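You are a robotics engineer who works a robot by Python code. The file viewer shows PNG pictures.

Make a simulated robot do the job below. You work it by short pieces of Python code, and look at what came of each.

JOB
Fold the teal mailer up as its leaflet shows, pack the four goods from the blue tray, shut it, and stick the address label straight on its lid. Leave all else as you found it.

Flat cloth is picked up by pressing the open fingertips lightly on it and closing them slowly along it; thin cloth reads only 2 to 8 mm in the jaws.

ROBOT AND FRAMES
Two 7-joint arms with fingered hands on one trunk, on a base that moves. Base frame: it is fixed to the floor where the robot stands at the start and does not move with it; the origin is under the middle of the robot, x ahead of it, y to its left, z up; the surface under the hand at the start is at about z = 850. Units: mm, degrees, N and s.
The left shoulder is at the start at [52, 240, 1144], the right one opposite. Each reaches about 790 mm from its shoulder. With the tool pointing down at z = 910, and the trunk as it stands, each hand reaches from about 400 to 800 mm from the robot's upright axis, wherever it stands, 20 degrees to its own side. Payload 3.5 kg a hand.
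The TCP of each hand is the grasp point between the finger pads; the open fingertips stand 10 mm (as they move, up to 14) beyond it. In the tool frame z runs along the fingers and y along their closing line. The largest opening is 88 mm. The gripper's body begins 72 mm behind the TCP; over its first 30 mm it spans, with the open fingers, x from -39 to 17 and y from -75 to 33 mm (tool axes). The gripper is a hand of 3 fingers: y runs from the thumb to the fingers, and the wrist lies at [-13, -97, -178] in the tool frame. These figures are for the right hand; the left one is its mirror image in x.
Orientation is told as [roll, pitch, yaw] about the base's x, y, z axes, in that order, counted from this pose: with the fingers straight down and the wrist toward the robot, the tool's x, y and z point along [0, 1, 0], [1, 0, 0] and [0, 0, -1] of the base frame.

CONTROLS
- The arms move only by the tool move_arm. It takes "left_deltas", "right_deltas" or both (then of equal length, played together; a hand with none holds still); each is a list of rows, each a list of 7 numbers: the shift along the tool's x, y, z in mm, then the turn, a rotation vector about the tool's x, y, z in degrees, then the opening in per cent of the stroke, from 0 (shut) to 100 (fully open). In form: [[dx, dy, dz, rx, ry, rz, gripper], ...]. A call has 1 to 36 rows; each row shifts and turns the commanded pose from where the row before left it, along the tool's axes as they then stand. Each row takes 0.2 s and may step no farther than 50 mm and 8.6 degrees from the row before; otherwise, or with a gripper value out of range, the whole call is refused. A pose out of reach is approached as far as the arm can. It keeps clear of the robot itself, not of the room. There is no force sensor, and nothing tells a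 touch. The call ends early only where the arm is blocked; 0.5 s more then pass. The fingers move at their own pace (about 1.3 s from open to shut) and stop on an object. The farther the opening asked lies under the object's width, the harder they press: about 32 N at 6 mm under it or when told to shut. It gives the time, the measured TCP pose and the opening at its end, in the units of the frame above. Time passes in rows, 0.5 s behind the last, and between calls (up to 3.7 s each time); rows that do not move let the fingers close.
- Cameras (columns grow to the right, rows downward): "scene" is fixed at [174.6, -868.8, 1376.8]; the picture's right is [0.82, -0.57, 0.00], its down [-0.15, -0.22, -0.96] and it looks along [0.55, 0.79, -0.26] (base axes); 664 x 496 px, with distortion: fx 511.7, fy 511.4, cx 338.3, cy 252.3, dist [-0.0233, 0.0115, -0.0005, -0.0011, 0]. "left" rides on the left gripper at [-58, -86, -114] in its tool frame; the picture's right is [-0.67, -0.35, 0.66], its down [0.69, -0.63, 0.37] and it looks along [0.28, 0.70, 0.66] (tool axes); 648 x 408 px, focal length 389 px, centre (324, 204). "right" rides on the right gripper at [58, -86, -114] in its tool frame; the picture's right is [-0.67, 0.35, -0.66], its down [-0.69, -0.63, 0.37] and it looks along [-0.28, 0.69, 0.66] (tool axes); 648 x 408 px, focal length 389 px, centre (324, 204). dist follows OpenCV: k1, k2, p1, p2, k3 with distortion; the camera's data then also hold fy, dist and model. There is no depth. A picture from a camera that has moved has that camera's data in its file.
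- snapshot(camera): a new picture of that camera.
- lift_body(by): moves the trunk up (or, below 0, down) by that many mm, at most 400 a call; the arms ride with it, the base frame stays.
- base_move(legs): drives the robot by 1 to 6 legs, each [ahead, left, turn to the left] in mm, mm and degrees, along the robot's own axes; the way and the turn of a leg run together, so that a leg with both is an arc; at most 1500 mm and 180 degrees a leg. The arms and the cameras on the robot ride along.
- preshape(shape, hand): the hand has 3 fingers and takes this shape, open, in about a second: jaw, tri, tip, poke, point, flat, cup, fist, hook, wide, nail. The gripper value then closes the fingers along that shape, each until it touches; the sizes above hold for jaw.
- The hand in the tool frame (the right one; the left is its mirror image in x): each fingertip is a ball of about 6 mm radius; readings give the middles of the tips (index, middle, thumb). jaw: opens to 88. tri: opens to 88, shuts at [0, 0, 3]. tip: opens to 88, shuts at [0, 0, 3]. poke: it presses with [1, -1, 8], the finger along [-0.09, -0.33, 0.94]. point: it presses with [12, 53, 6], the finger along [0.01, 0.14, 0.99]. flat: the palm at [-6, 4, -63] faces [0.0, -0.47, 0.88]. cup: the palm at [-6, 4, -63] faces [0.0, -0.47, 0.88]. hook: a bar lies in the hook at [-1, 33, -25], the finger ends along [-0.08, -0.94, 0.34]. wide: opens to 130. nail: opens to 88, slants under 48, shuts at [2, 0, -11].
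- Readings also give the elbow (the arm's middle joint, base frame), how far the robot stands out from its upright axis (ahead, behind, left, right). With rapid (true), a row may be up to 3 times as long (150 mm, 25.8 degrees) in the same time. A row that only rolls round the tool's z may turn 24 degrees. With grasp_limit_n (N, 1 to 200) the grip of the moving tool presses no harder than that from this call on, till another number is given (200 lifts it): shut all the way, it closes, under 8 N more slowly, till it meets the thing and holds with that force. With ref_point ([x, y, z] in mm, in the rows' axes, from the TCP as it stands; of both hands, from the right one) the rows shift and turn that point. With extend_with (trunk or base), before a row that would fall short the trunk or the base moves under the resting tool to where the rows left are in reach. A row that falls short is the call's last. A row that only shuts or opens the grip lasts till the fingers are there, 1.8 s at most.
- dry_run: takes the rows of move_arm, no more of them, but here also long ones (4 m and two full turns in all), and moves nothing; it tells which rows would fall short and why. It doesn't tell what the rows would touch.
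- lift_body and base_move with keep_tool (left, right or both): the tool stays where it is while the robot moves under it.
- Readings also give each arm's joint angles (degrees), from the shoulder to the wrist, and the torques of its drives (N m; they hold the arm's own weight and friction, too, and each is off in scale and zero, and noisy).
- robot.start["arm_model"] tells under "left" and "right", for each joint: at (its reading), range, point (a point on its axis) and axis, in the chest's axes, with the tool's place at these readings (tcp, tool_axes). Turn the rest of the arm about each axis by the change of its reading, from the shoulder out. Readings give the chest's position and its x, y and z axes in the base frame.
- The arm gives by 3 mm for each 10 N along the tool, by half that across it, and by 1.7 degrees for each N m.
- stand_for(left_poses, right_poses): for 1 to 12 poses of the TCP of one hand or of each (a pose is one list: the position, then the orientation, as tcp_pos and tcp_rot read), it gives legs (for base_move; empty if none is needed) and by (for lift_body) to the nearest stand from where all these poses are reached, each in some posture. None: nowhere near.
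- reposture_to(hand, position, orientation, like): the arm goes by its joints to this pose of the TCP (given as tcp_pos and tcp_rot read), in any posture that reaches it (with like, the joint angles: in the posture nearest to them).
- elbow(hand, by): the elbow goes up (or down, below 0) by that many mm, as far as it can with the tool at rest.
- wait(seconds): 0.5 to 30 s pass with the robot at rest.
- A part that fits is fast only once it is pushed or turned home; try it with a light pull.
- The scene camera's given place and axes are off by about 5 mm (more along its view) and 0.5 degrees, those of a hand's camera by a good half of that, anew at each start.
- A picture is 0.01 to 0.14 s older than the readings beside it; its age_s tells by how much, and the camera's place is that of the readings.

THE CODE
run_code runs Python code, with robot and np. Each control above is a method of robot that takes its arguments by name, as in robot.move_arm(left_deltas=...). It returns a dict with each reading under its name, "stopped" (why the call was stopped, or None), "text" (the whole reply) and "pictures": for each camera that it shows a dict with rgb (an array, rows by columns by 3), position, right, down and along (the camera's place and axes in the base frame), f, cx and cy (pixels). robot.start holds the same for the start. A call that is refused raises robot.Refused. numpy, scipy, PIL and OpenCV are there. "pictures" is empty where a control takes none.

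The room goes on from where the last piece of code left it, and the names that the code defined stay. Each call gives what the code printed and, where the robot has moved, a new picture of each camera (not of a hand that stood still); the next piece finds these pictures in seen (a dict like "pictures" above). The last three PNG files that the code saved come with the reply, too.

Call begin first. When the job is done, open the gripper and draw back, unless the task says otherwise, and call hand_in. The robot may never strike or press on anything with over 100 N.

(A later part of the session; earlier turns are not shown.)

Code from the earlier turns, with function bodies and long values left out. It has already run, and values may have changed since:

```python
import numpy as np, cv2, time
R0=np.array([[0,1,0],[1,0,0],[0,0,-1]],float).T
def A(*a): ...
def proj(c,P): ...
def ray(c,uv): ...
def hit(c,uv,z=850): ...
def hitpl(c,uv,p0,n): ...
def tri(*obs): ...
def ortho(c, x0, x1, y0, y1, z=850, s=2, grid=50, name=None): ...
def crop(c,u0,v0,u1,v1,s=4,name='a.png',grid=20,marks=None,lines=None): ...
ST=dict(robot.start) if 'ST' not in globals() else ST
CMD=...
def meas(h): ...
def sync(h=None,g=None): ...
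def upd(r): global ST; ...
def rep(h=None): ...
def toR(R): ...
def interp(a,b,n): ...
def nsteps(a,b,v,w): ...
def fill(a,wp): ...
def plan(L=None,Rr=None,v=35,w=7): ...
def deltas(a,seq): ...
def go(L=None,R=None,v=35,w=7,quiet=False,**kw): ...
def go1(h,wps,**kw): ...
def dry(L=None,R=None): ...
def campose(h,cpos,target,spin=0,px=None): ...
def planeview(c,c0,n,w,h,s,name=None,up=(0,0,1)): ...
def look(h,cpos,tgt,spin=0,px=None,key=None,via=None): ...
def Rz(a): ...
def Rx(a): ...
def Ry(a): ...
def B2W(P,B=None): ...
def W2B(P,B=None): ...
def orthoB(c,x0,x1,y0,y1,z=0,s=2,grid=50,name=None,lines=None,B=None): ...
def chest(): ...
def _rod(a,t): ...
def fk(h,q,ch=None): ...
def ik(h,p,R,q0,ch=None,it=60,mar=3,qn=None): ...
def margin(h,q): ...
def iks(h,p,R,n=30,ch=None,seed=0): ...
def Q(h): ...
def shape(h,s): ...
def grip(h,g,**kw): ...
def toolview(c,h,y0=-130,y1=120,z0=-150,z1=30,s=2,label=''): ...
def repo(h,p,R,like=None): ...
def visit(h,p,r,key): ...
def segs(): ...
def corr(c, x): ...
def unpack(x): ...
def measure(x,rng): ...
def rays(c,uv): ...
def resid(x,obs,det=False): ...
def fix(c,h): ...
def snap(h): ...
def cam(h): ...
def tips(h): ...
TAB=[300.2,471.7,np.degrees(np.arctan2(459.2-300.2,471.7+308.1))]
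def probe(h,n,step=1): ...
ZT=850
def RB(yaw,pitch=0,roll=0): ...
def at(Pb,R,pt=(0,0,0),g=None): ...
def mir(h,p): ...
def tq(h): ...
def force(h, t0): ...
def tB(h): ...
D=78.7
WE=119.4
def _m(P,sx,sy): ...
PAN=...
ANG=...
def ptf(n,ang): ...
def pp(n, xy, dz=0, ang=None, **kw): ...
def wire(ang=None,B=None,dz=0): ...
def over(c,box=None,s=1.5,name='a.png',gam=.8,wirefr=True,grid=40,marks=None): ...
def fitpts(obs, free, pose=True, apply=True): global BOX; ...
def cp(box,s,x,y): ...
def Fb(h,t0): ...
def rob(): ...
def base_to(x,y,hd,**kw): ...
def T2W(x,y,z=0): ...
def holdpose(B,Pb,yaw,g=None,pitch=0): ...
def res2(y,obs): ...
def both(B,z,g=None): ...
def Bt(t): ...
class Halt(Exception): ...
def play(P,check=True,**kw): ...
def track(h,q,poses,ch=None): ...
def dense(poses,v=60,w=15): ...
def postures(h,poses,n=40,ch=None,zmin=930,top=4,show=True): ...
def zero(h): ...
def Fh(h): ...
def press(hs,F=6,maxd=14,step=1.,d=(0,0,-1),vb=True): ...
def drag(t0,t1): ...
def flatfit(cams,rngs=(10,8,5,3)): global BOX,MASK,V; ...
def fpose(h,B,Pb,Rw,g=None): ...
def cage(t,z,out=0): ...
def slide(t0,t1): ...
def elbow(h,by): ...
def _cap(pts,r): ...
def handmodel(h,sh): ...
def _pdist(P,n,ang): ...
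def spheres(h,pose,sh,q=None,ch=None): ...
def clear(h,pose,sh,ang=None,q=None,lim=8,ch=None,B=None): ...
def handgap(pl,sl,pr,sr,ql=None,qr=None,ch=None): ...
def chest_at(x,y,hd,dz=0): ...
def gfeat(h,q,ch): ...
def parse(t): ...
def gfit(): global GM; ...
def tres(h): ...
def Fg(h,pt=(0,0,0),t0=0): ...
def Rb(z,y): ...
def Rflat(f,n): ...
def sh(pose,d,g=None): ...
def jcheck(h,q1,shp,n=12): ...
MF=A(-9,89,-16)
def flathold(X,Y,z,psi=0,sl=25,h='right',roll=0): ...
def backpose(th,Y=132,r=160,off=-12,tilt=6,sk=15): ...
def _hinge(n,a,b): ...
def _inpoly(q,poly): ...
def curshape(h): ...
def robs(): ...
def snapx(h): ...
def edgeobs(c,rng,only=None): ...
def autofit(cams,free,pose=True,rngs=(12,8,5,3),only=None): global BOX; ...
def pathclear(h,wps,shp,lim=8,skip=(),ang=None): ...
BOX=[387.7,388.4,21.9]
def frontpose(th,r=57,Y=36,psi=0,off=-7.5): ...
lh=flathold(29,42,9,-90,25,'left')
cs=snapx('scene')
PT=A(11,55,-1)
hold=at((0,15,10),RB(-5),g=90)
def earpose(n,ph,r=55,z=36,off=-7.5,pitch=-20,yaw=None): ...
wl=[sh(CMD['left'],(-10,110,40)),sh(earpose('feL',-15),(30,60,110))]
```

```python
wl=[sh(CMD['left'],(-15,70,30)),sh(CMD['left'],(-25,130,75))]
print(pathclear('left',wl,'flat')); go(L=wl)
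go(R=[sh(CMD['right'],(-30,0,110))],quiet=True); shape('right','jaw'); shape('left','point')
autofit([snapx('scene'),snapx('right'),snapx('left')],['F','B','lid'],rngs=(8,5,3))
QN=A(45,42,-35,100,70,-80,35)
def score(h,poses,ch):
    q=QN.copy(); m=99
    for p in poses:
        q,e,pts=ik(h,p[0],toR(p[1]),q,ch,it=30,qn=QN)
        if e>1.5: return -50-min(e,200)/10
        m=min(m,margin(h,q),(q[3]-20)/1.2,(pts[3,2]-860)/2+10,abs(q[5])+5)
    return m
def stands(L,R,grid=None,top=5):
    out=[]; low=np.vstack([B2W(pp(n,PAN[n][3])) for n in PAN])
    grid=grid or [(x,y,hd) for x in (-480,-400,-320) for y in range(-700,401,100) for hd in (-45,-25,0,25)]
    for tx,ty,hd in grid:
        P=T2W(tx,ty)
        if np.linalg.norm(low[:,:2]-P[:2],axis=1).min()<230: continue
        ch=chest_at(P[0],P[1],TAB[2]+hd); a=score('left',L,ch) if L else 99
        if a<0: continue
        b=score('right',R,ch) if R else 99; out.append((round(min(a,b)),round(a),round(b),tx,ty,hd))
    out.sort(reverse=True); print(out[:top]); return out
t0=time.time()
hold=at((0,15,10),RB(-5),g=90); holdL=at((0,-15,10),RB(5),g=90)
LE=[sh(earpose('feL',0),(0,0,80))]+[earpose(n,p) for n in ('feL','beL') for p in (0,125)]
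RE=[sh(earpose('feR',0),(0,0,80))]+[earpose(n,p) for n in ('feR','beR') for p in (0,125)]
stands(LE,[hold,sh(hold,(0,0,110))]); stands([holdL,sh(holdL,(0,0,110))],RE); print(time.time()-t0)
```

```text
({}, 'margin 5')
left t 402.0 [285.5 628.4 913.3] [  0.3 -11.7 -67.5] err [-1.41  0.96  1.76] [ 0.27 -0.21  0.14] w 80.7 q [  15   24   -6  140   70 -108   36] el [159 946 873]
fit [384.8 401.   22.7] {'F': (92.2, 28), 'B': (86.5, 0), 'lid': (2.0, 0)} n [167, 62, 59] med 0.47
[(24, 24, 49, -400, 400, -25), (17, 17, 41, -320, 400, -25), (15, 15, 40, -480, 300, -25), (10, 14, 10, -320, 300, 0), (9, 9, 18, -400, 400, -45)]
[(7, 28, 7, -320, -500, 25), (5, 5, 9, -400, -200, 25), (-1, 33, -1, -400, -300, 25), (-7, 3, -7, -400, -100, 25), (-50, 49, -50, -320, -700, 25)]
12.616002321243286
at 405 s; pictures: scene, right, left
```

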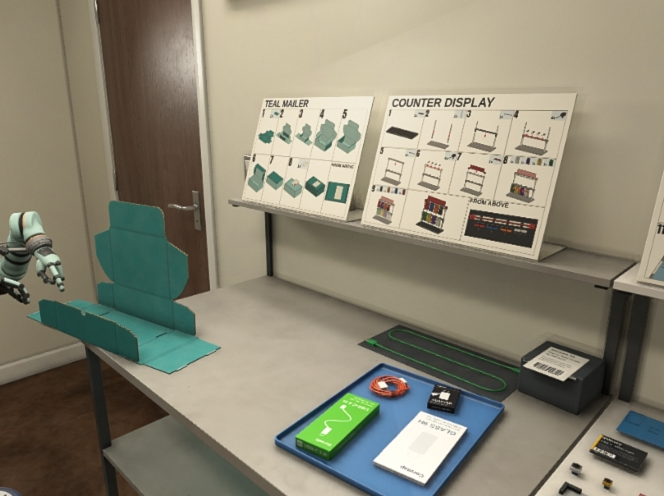

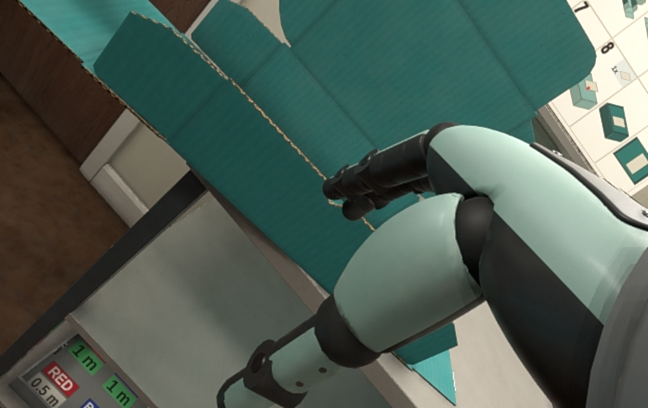

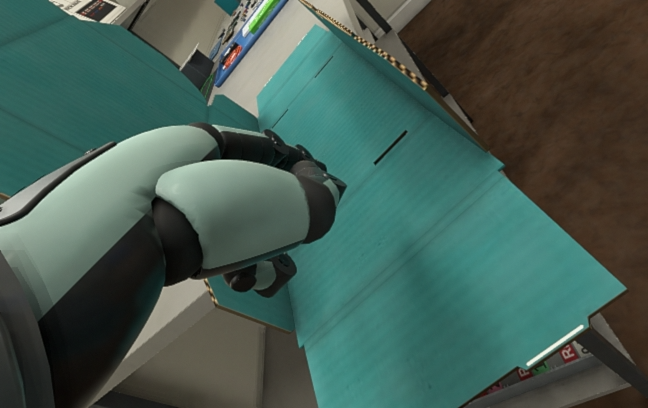

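```python
go(R=[[A(*CMD['right'][0][:2],1010)]],quiet=True)
go(L=[[CMD['left'][0]+A(10,-40,50)]],quiet=True)
print(tB('left'),tB('right'))
P=T2W(-400,400); base_to(P[0],P[1],TAB[2]-25)
autofit([snapx('scene'),snapx('right'),snapx('left')],['F','B','lid'],rngs=(8,5,3))
hold=at((0,15,10),RB(-5),g=90); wr=[sh(hold,(-10,0,130),90),sh(hold,(0,0,6))]
print(pathclear('right',wr,90)); print(dry(R=wr))
wl=[sh(earpose('feL',-15),(0,20,90)),earpose('feL',-15)]
print(pathclear('left',wl,'point')); print(dry(L=wl+[earpose('feL',p) for p in (45,90,125)]))
```

```text
[[-20.66 156.34 120.75]
 [ -0.04 223.95 157.09]
 [-24.75 187.76 137.97]] [[-184.06   41.1   173.32]
 [-183.25   26.4   172.64]
 [-280.46   36.05  147.84]]
robot [-173.   783.4  -13.3] [499.0, 252.0, 415.0, 541.0]
left t 409.6 [281.5 809.4 962.5] [  0.3 -11.7 -47.6] err [0. 0. 0.] [0. 0. 0.] w 80.9 q [  30   25   -9  136   76 -118   50] el [ 103 1073  896]
right t 409.6 [ 230.9  531.7 1011.3] [ -0.1 -15.4  42.7] err [0. 0. 0.] [0. 0. 0.] w 87.8 q [ 39  56 -12 126 100 -82  23] el [ -68  282 1016]
fit [384.9 401.8  22.8] {'F': (91.9, 14), 'B': (87.5, 0), 'lid': (0.6, 0)} n [167, 43, 34] med 0.36
({'thumb-base': (6.0, 0.93), 'index-base': (5.0, 0.93), 'index-table': (8.0, 0.93), 'middle-base': (4.0, 0.93), 'middle-table': (7.0, 0.93)}, 'margin 18')
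every row is in reach
right fingertips at the last pose, as now bent (base frame): [[425.0, 436.0, 864.0], [431.0, 423.0, 863.0], [332.0, 401.0, 865.0]]
({}, 'margin 8')
every row is in reach
left fingertips at the last pose, as now bent (base frame): [[319.0, 478.0, 884.0], [310.0, 553.0, 908.0], [303.0, 508.0, 896.0]]
at 410 s; pictures: scene, right, left
```

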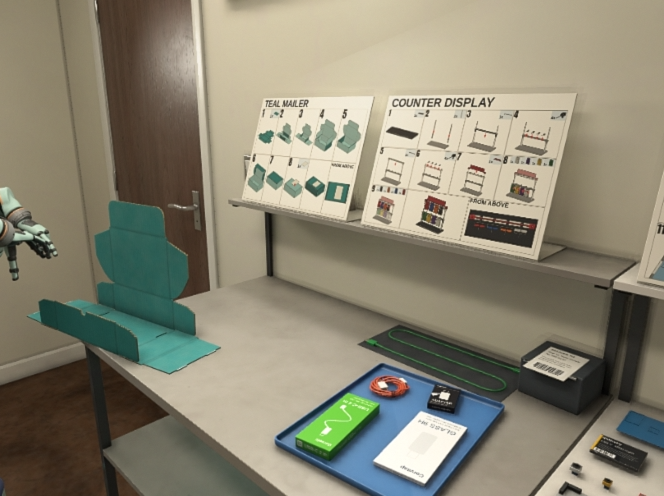

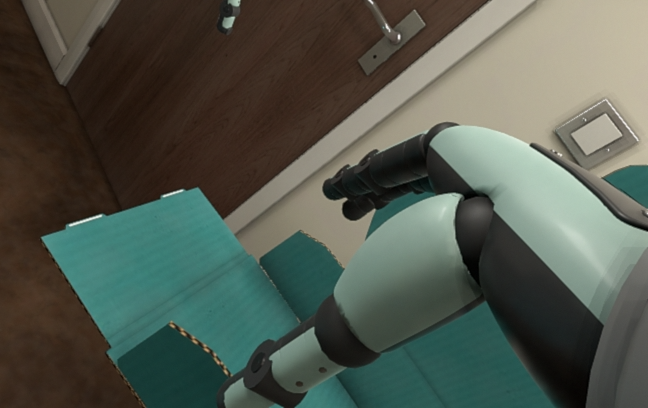

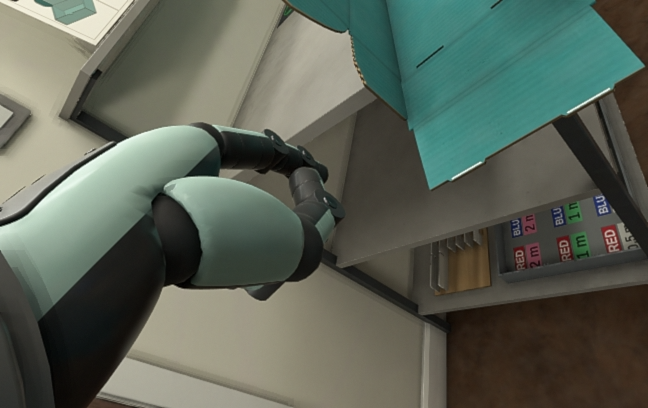

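```python
go(R=wr[:1],quiet=True); go(R=wr[1:],v=20,quiet=True); press('right',13,step=1.5)
go(L=wl[:1],quiet=True); go(L=wl[1:],v=20); print(ST['left_fingertips'])
def ear(n,mx,back=70):
    h='left' if n[2]=='L' else 'right'; o='right' if h=='left' else 'left'; wl_=n[0].upper()
    go1(h,[earpose(n,p) for p in list(range(0,int(mx),15))+[mx]],v=8,quiet=True); print(Fh(o),Fg(h,mir(h,PT)))
    ANG[n]=mx-5; autofit([snapx('scene'),snapx('right'),snapx('left')],[n,'F','B','lid'])
    go1(h,[earpose(n,p) for p in np.linspace(mx,back,5)[1:]]+[earpose(n,back,off=-22)],v=10,quiet=True)
    ANG[n]=mx-45; cs=[snapx('scene'),snapx('right'),snapx('left')]; autofit(cs,[n,'F','B','lid'],rngs=(15,10,6,3)); return cs
cs=ear('feL',127); over(cs[2],name='a.png',s=1); over(cs[0],(0,190,240,400),s=3,name='b.png');
```

```text
press right F [-1.29 -1.65 15.34] cmd [-0. 15.  4.] tips [[49.0, 16.1, 9.7], [48.0, 1.7, 10.1], [-43.7, 19.7, 9.2]] 
left t 420.8 [200.8 566.5 867.1] [ -0.1 -20.  -47.2] err [ 0.18  0.82 -1.26] [-0.06  0.07 -0.08] w 80.9 q [ 51  14 -65 111  26 -89  82] el [155 960 932]
[[-11.8, 53.2, 0.8], [8.8, -5.8, -48.3], [-15.9, 25.9, -22.4]]
[-0.2  -1.36 16.9 ] [ 0.6  -0.86 -0.22]
fit [384.6 397.6  22.8] {'feL': (123.9, 13), 'F': (88.0, 14), 'B': (86.8, 0), 'lid': (1.8, 0)} n [144, 8, 22] med 0.35
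fit [383.8 397.   22.8] {'feL': (81.9, 8), 'F': (86.1, 19), 'B': (86.2, 0), 'lid': (2.3, 0)} n [142, 2, 45] med 0.37
at 432 s; pictures: scene, right, left, a.png, b.png
```

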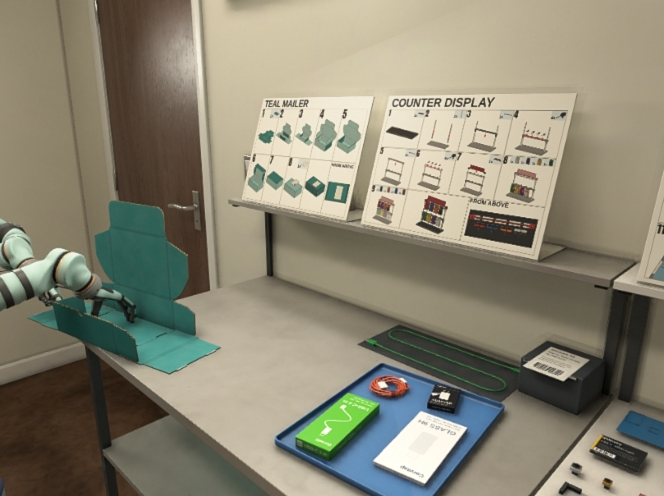

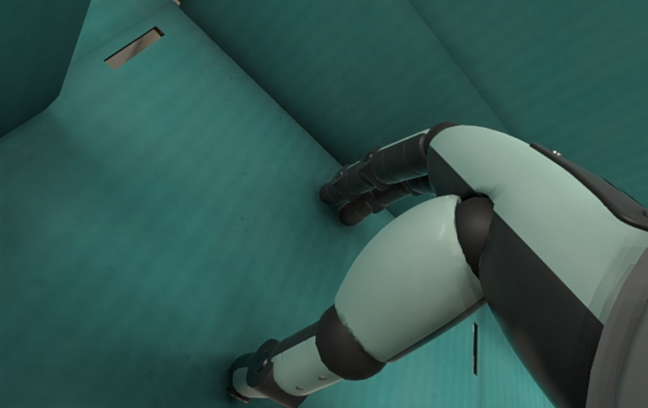

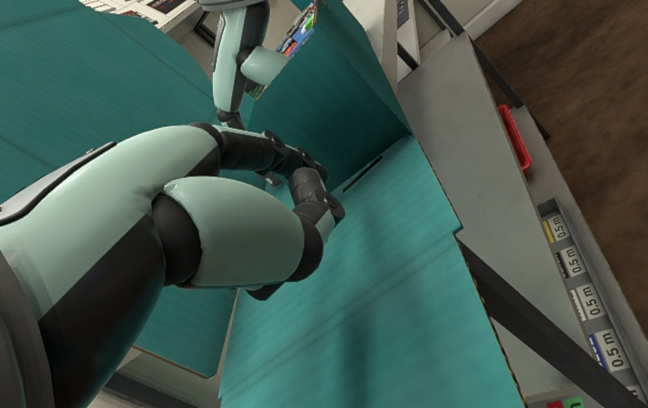

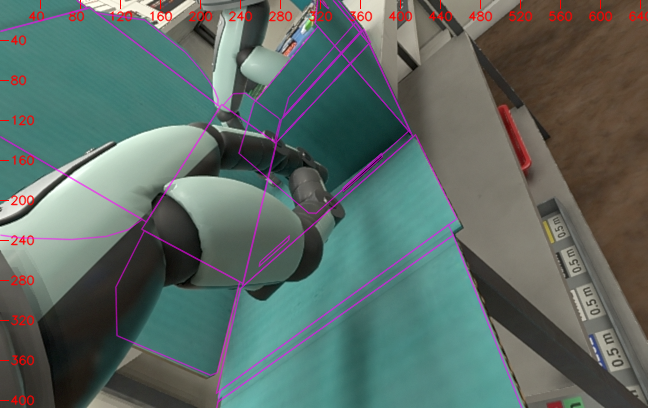

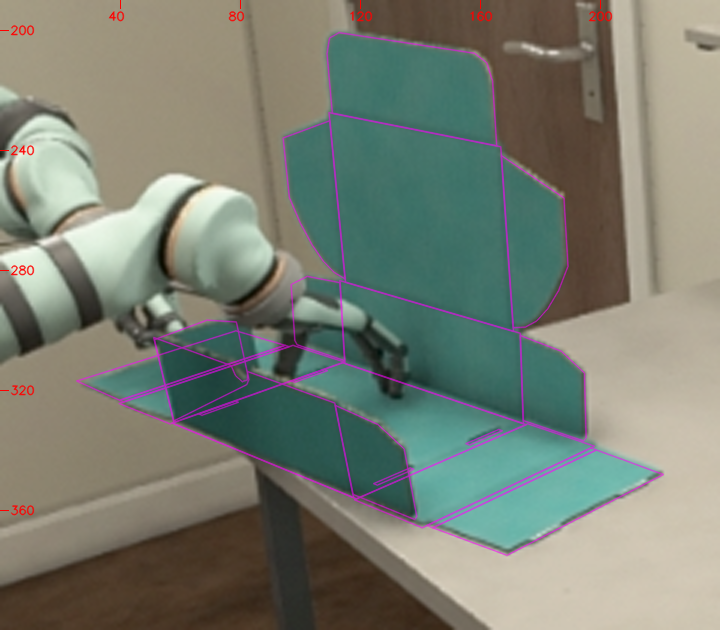

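```python
wl=[sh(CMD['left'],(0,40,0)),at((30,230,110),RB(-90,0),mir('left',PT))]
print(pathclear('left',wl,'point')); go(L=wl)
ANG['feL']=90; cs=[snapx('scene'),snapx('right'),snapx('left')]; autofit(cs,['feL','F','B','lid','sL'],rngs=(10,6,3)); over(cs[2],name='a.png',s=1.5);
```

```text
({}, 'margin 31')
left t 435.3 [309.9 674.4 957.4] [  0.   -0.3 -67.2] err [-1.08 -1.16 -1.6 ] [-0.28 -0.12 -0.03] w 80.9 q [ 80  46 -65 106  88 -70  44] el [ 246 1055 1122]
fit [384.1 400.7  22.9] {'feL': (94.8, 13), 'F': (85.1, 12), 'B': (86.7, 0), 'lid': (1.5, 0), 'sL': (-2.6, 13)} n [143, 4, 50] med 0.35
at 436 s; pictures: scene, left, a.png
```

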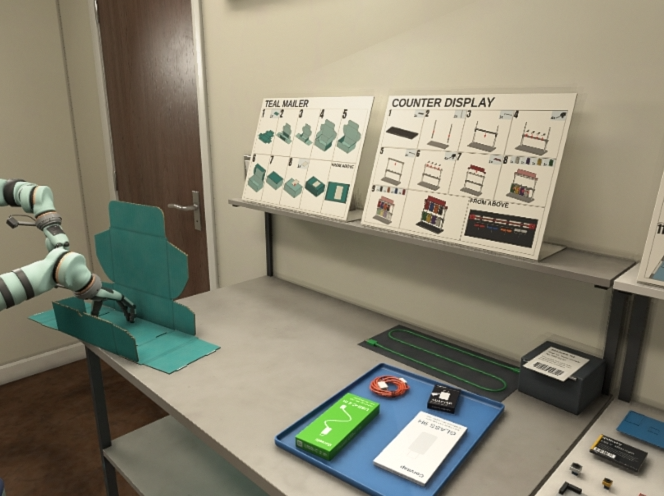

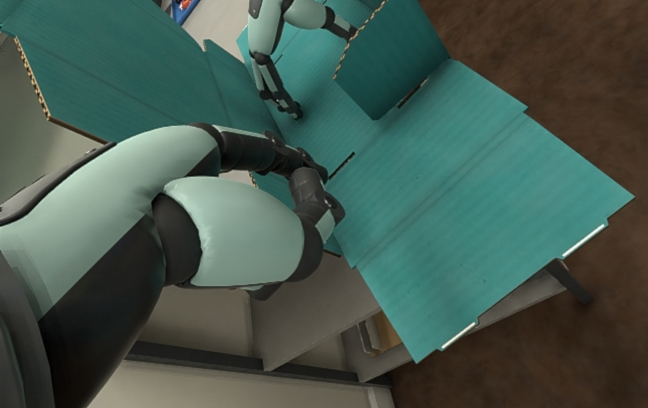

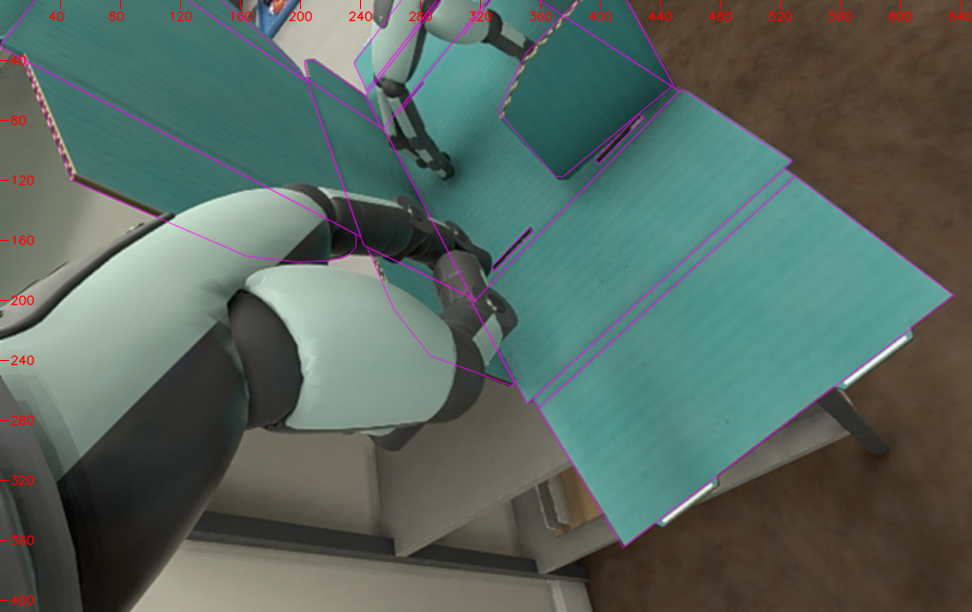

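```python
wl=[sh(earpose('beL',-15),(-10,55,30)),earpose('beL',-15)]
print(pathclear('left',wl,'point')); go(L=wl,v=20)
cs=ear('beL',115)
wl=[sh(CMD['left'],(0,40,0)),at((-30,230,120),RB(-80,0),mir('left',PT))]
print(pathclear('left',wl,'point')); go(L=wl)
ANG['beL']=85; cs=[snapx('scene'),snapx('right'),snapx('left')]; autofit(cs,['feL','beL','F','B','lid','sL'],rngs=(10,6,3)); over(cs[2],name='a.png',s=1.2);
```

```text
({}, 'margin 39')
left t 440.4 [423.6 647.9 865.8] [  0.  -20.2 -92.5] err [-1.35 -0.59 -0.56] [-0.2   0.01 -0.35] w 80.9 q [ 66  25 -46  53 123 -63 -48] el [ 224  986 1027]
[-1.11 -0.94 17.1 ] [ 0.06 -1.17 -0.79]
fit [385.2 399.4  22.6] {'beL': (113.1, 8), 'F': (85.0, 14), 'B': (90.7, 0), 'lid': (1.4, 0)} n [135, 4, 26] med 0.33
fit [385.  399.9  22.7] {'beL': (88.7, 10), 'F': (84.9, 14), 'B': (88.9, 0), 'lid': (1.8, 0)} n [138, 3, 39] med 0.32
({}, 'margin 28')
left t 454.0 [246.1 653.2 966.6] [  0.   -0.1 -57.1] err [-1.89  0.57 -2.4 ] [-0.08 -0.05  0.16] w 80.3 q [ 79  38 -61 117  81 -89  75] el [ 248 1025 1104]
fit [384.5 401.8  22.7] {'feL': (90.0, 12), 'beL': (85.1, 7), 'F': (84.5, 11), 'B': (88.6, 0), 'lid': (1.8, 0), 'sL': (-2.9, 10)} n [133, 0, 51] med 0.36
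at 454 s; pictures: scene, left, a.png
```

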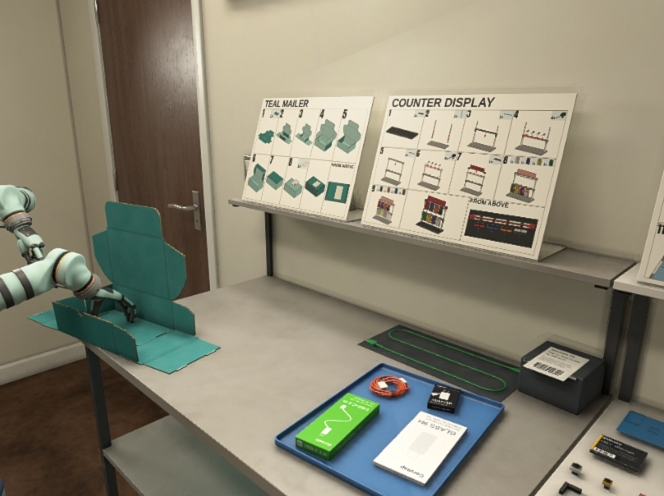

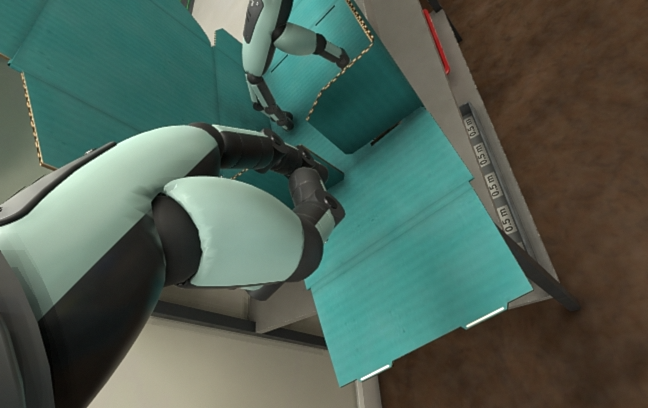

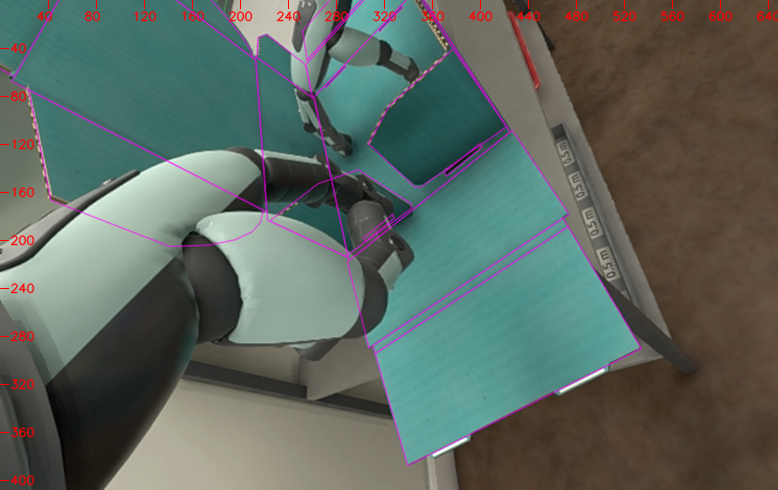

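```python
ANG['feL']=94
def earin(n,ph,off=7.5): return earpose(n,ph,r=45,z=58,off=off,pitch=15,yaw=85)
wl=[sh(earin('feL',94,14),(0,0,50)),earin('feL',94,14)]
print(pathclear('left',wl,'point'),handgap(wl[1],'point',meas('right'),90),clear('left',earin('feL',68),'point',{'feL':68}))
go(L=wl[:1],quiet=True); go(L=wl[1:],v=12,quiet=True)
go(L=[earin('feL',p) for p in (90,80,68)],v=5,quiet=True); go(L=[earin('feL',80),earin('feL',94,14),wl[0]],v=10,quiet=True)
go(L=[at((25,200,125),RB(-90,10),mir('left',PT))],quiet=True)
ANG['feL']=86; cs=[snapx('scene'),snapx('right'),snapx('left')]; autofit(cs,['feL','beL','F','B','lid','sL'],rngs=(10,6,3)); over(cs[2],name='a.png',s=1.2);
```

```text
({'index-feL': (5.0, 0.89)}, 'margin 28') (27, 'index', 'cam') ['index-feL -0']
fit [384.3 402.1  22.7] {'feL': (79.8, 11), 'beL': (82.3, 11), 'F': (84.8, 13), 'B': (88.8, 0), 'lid': (1.5, 0), 'sL': (-2.7, 12)} n [140, 2, 60] med 0.35
at 465 s; pictures: scene, left, a.png
```

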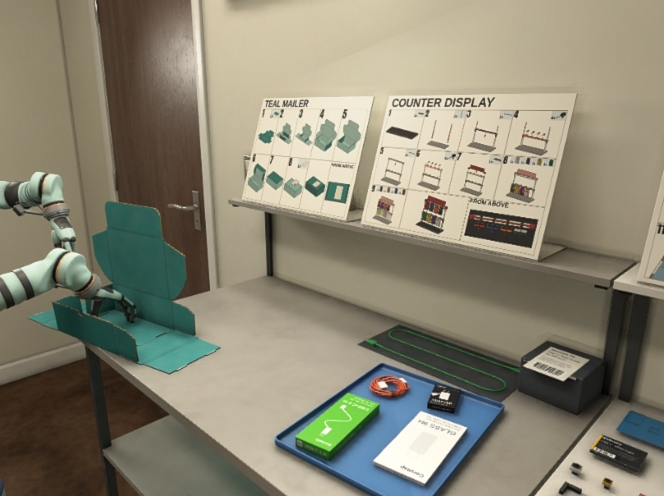

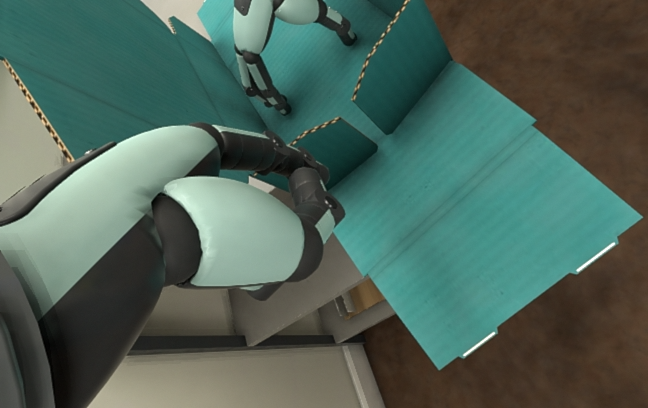

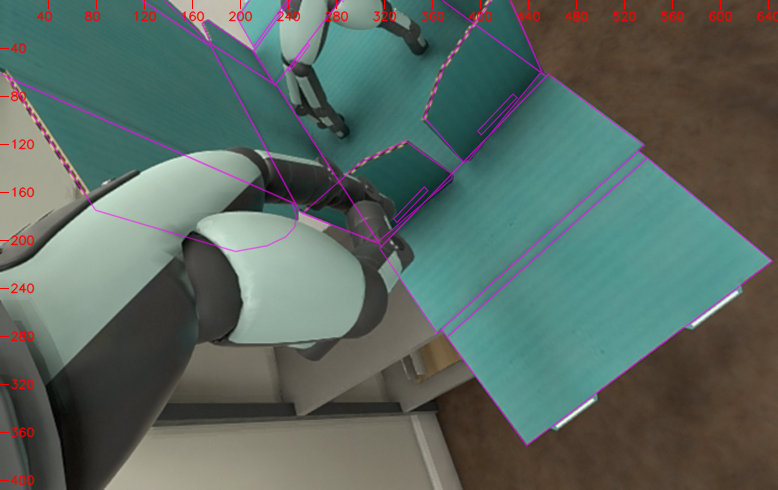

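```python
go(R=[sh(CMD['right'],(0,0,20))],v=4,quiet=True)
wl=[at((-20,290,150),RB(-70,0),mir('left',PT))]; print(pathclear('left',wl,'point')); go(L=wl,quiet=True)
wr=[sh(CMD['right'],(-10,0,95)),sh(CMD['right'],(-170,0,130))]; print(pathclear('right',wr,90)); go(R=wr,quiet=True)
print(W2B(tips('left'),TAB),W2B(tips('right'),TAB))
r_=rob(); print(W2B([r_[0],r_[1],ZT],TAB))
```

```text
({}, 'margin 13')
({}, 'margin 32')
[[-11.61 196.47 149.81]
 [-23.11 256.64 197.81]
 [-28.21 216.81 171.85]] [[ -56.77  -94.39  151.61]
 [ -56.33 -108.62  151.88]
 [-147.25 -109.61  153.3 ]]
[-401.29  399.94    0.  ]
at 473 s; pictures: scene, right, left
```

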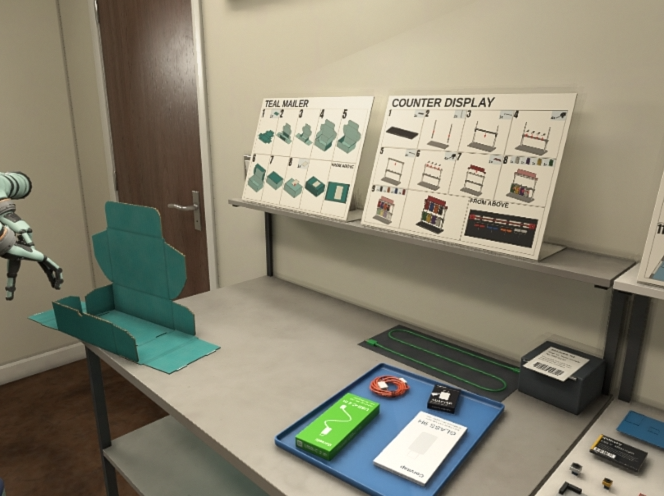

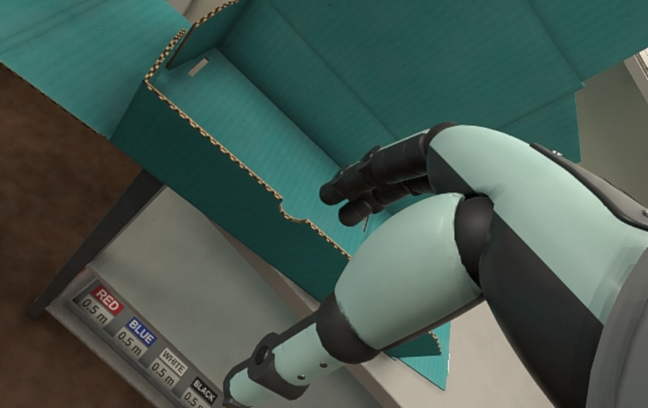

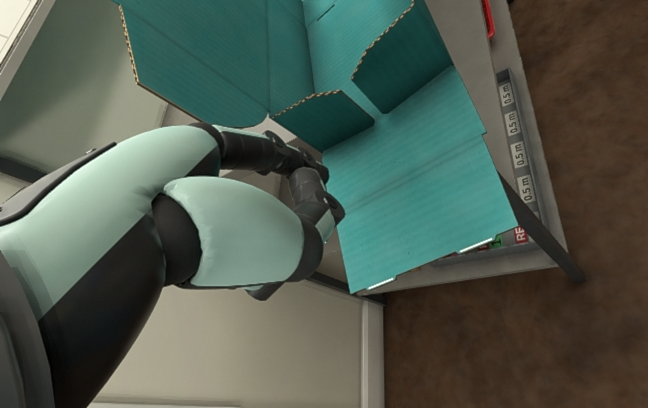

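```python
def robT(): r=rob(); return A(*W2B([r[0],r[1],ZT],TAB)[:2],r[2]-TAB[2])
def sweep(pts,lim=25):
    r0=rob(); out={}; seq=[robT()]+[A(*p) for p in pts]
    for a,b in zip(seq,seq[1:]):
        for t in np.linspace(0,1,12):
            s=a+(b-a)*t; P=T2W(s[0],s[1]); Rr=Rz(TAB[2]+s[2]-r0[2]); f=lambda p:Rr@(p-A(r0[0],r0[1],0))+A(P[0],P[1],0); c,Rc=chest()
            for h in ('left','right'):
                p,R=meas(h)
                for x in clear(h,(f(p),Rr@R),curshape(h),q=Q(h),lim=lim,ch=(f(c),Rr@Rc)):
                    k,d=x.split(); out[h+' '+k]=min(out.get(h+' '+k,99),float(d))
    return out
def drive(pts,force=False,lim=25):
    s=sweep(pts,lim); 
    if s and not force: raise Halt(f'sweep {s}')
    for p in pts:
        P=T2W(p[0],p[1]); r=rob(); d=Rz(r[2]).T@A(P[0]-r[0],P[1]-r[1],0); dh=TAB[2]+p[2]-r[2]; legs=[]
        if np.hypot(d[0],d[1])>8: legs.append([float(d[0]),float(d[1]),0])
        if abs(dh)>1: legs.append([0,0,float(dh)])
        if legs: upd(robot.base_move(legs=legs))
    sync(); print('robot (table)',robT(),ST['stands out'])
drive([(-480,400,-25),(-480,400,0),(-480,0,0)])
cs=[snapx('scene'),snapx('right'),snapx('left')]; autofit(cs,['feL','beL','F','B','lid','sL'],rngs=(10,6,3))
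def pinchF(B=None,Y=-35,z=52,g=None):
    B=B or BOX; return [B2W(pp('F',(-D-z,Y)),B),Rz(B[2])@R0,g]
B1=[*T2W(52,-265)[:2],TAB[2]]
wr=[sh(pinchF(),(0,0,80),40),pinchF(),pinchF(B1)]; print(pathclear('right',wr[:2],40),dry(R=wr))
```

```text
robot (table) [-479.39   -5.13    0.18] [547.0, 263.0, 428.0, 596.0]
fit [384.8 400.4  22.7] {'feL': (80.2, 8), 'beL': (84.5, 9), 'F': (86.2, 27), 'B': (89.5, 0), 'lid': (0.8, 0), 'sL': (-2.3, 11)} n [116, 46, 41] med 0.30
({}, 'margin 18') every row is in reach
right fingertips at the last pose, as now bent (base frame): [[375.0, 187.0, 901.0], [377.0, 173.0, 901.0], [286.0, 163.0, 902.0]]
at 478 s; pictures: scene, right, left
```

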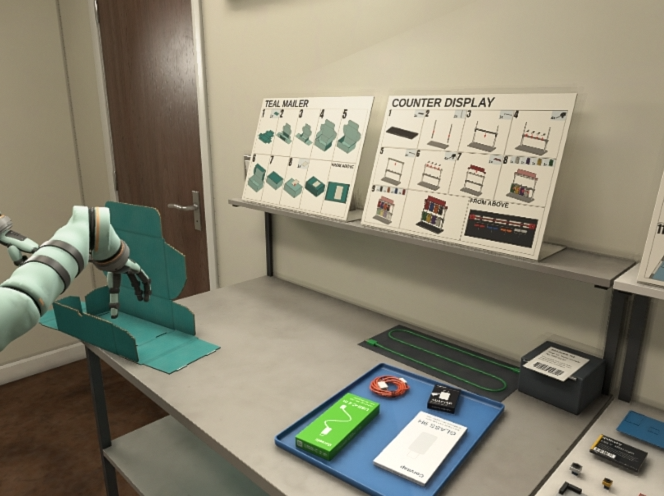

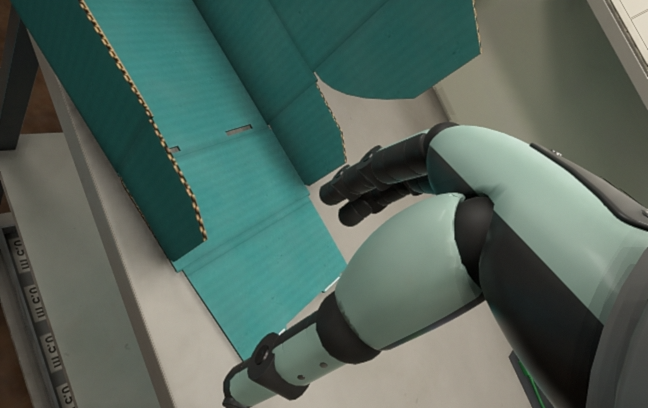

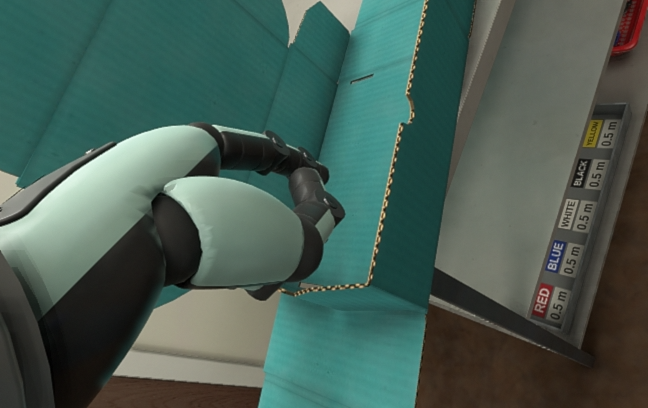

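```python
go(L=[[CMD['left'][0]+Rz(TAB[2])@A(-20,190,0)]],quiet=True)
print(handgap(meas('left'),'point',wr[0],40,Q('left')))
go(R=wr[:1],quiet=True); go(R=wr[1:2],v=20,quiet=True); grip('right',0,grasp_limit_n=10); print(ST['right_width'],ST['right_fingertips'],Fg('right'))
B0=list(BOX)
go(R=[pinchF(Bt(t)) for t in (.25,.5,.75,1)],v=10,w=1.5); print(Fg('right'))
BOX=list(B1); ANG['sL']=0; cs=[snapx('scene'),snapx('right'),snapx('left')]; autofit(cs,['F','B','lid'],rngs=(25,15,10,6,3)); print(W2B([*BOX[:2],ZT],TAB),BOX[2]-TAB[2]); over(cs[0],(40,190,300,420),s=2.5,name='a.png');
```

```text
(255, 'index', 'cam')
0.9 [[3.8, 3.0, 4.0], [-9.8, 2.9, 3.3], [-0.1, -8.1, 1.9]] [-0.15 -0.05 -0.07]
right t 490.2 [331.6 172.1 903.4] [-0.1  0.  12. ] err [0.98 0.37 0.11] [-0.1  -0.02  0.48] w 0.2 q [ 30  78 -29 129  70 -81  81] el [  88 -106 1088]
[-0.92  0.83  2.55]
fit [391.8 235.3  22.2] {'F': (215.5, 0), 'B': (88.1, 0), 'lid': (2.1, 0)} n [109, 7, 23] med 0.33
[  42.51 -249.97    0.  ] 10.66344275628086
at 490 s; pictures: scene, right, left, a.png
```

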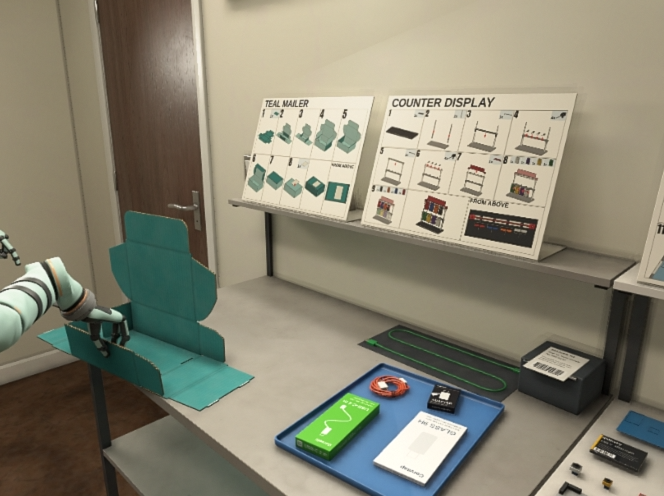

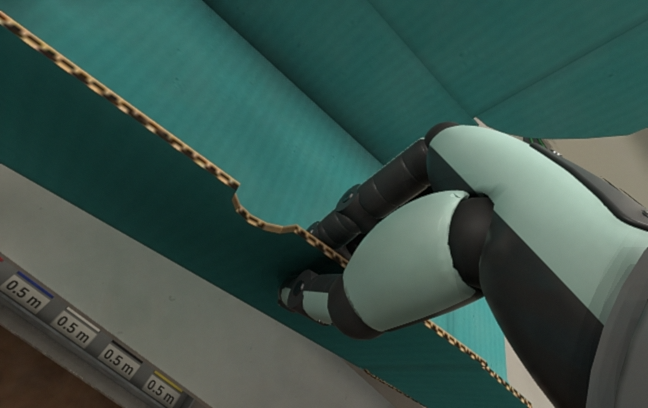

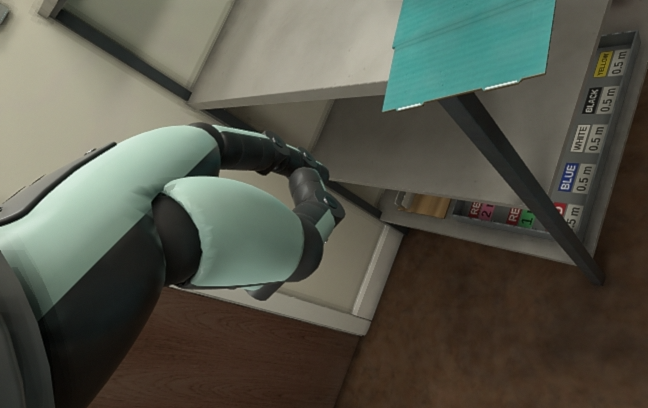

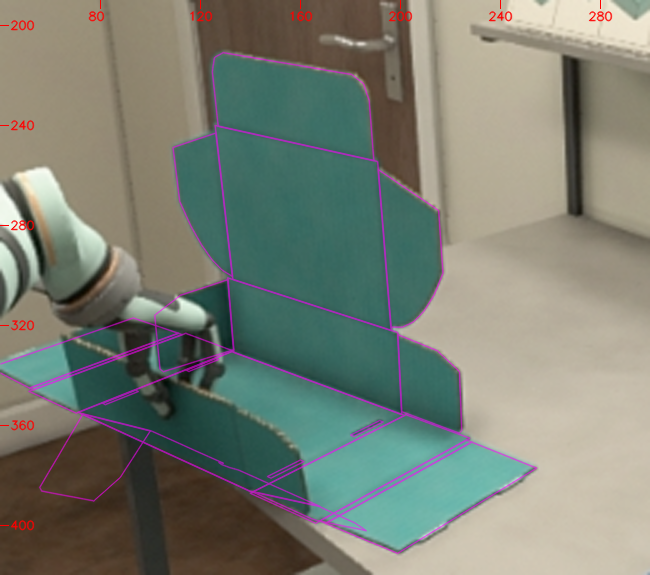

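```python
ANG['F']=85; cs=[snapx('scene'),snapx('right'),snapx('left')]; autofit(cs,['F','B','lid'],rngs=(8,5,3)); print(tB('right'))
shape('left','jaw')
def pinchL(B=None,g=None,Y=85): 
    B=B or BOX; return [B2W(pp('F',(-D-55,Y)),B),Rz(B[2]-25)@R0,g]
pr=[CMD['right'][0].copy(),CMD['right'][1].copy()]
wl=[sh(pinchL(),(0,0,80),35),pinchL()]; print(pathclear('left',wl,35),handgap(wl[1],35,pr,0),dry(L=wl))
```

```text
fit [391.7 235.3  22.2] {'F': (84.2, 15), 'B': (88.1, 0), 'lid': (2.0, 0)} n [124, 18, 23] med 0.33
[[-76.51 -32.21  49.89]
 [-76.99 -46.24  49.82]
 [-87.65 -36.    51.3 ]]
({'thumb-F': (8.0, 0.95)}, 'margin 3') (3, 'cam', 'cam') every row is in reach
left fingertips at the last pose, as now bent (base frame): [[328.0, 276.0, 906.0], [328.0, 290.0, 905.0], [231.0, 285.0, 906.0]]
at 491 s; pictures: scene, left
```

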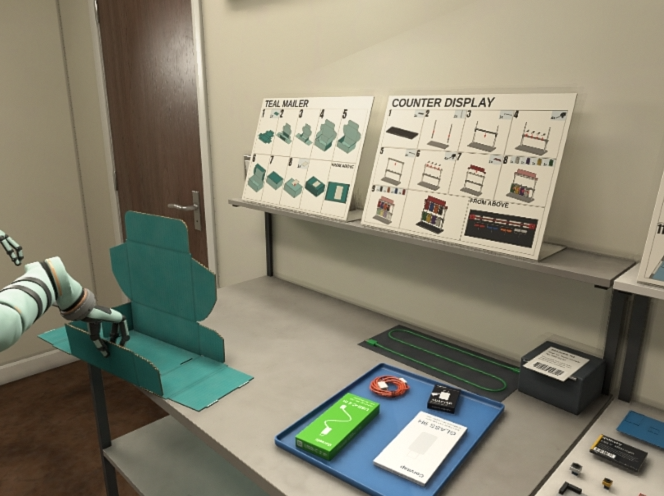

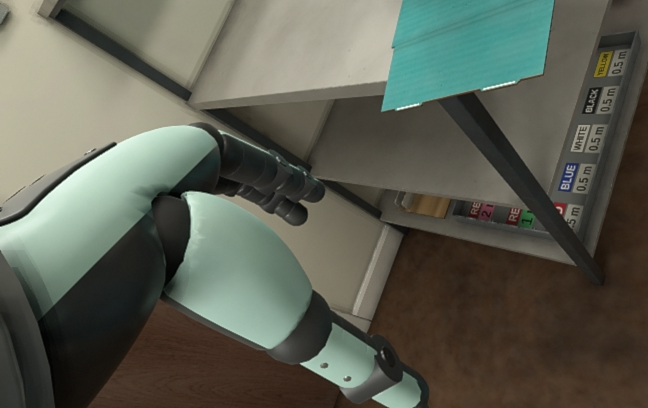

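```python
grip('right',35)
def pinch2(h,B=None,g=None,Y=88):
    B=B or BOX; s=1 if h=='left' else -1; return [B2W(pp('F',(-D-55,s*Y)),B),Rz(B[2]-s*10)@R0,g]
go(R=[pinch2('right')],v=15,quiet=True)
wl=[sh(pinch2('left'),(0,0,80),35),pinch2('left')]; print(pathclear('left',wl,35),handgap(wl[1],35,pinch2('right'),0))
B0=list(BOX); B1=[*T2W(64,-290)[:2],TAB[2]-10]
print(dry(L=wl+[pinch2('left',B1)],R=[None,None,pinch2('right',B1)]))
go(L=wl[:1],quiet=True); go(L=wl[1:],v=15,quiet=True)
go([[None,None,0]],[[None,None,0]],grasp_limit_n=8)
go([pinch2('left',Bt(t)) for t in (.25,.5,.75,1)],[pinch2('right',Bt(t)) for t in (.25,.5,.75,1)],v=8,w=1.5)
go([[None,None,35]],[[None,None,35]],quiet=True)
BOX=list(B1); cs=[snapx('scene'),snapx('right'),snapx('left')]; autofit(cs,['F','B','lid'],rngs=(10,6,3)); print(W2B([*BOX[:2],ZT],TAB),BOX[2]-TAB[2]); over(cs[0],(40,190,300,440),s=2.5,name='a.png');
```

```text
({}, 'margin 3') (47, 'cam', 'cam')
every row is in reach
left fingertips at the last pose, as now bent (base frame): [[380.0, 275.0, 906.0], [383.0, 289.0, 905.0], [283.0, 295.0, 907.0]]
right fingertips at the last pose, as now bent (base frame): [[359.0, 120.0, 904.0], [362.0, 105.0, 903.0], [318.0, 106.0, 904.0]]
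left t 502.1 [278.  286.7 907.1] [ 0.   0.1 12.3] err [-2.48  1.71  0.98] [-0.02  0.1   0.13] w 1.1 q [  98    2  -81   85   86 -111  141] el [ 150  564 1130]
right t 502.1 [346.8 123.8 907.2] [-0.1  0.4 32.3] err [-0.09  1.8   1.08] [-0.3   0.29  0.13] w 1.7 q [ 22  89 -23 119  86 -54  36] el [  61 -126 1131]
left t 505.7 [333.4 287.6 907.9] [-0.1 -0.1 -8.5] err [-0.9   1.54  1.78] [-0.11 -0.08 -0.02] w 0.5 q [ 93   6 -77  79  72 -89 104] el [ 154  589 1114]
right t 505.7 [339.6 110.1 907. ] [-0.1  0.1 11.8] err [ 0.62 -0.02  0.88] [-0.12  0.08  0.28] w 1.7 q [ 19  90 -22 125  71 -64  70] el [  54 -126 1137]
fit [417.  201.5   2.2] {'F': (87.0, 15), 'B': (88.8, 0), 'lid': (1.4, 0)} n [112, 15, 11] med 0.32
[  60.42 -288.12    0.  ] -9.286298912991576
at 507 s; pictures: scene, right, left, a.png
```

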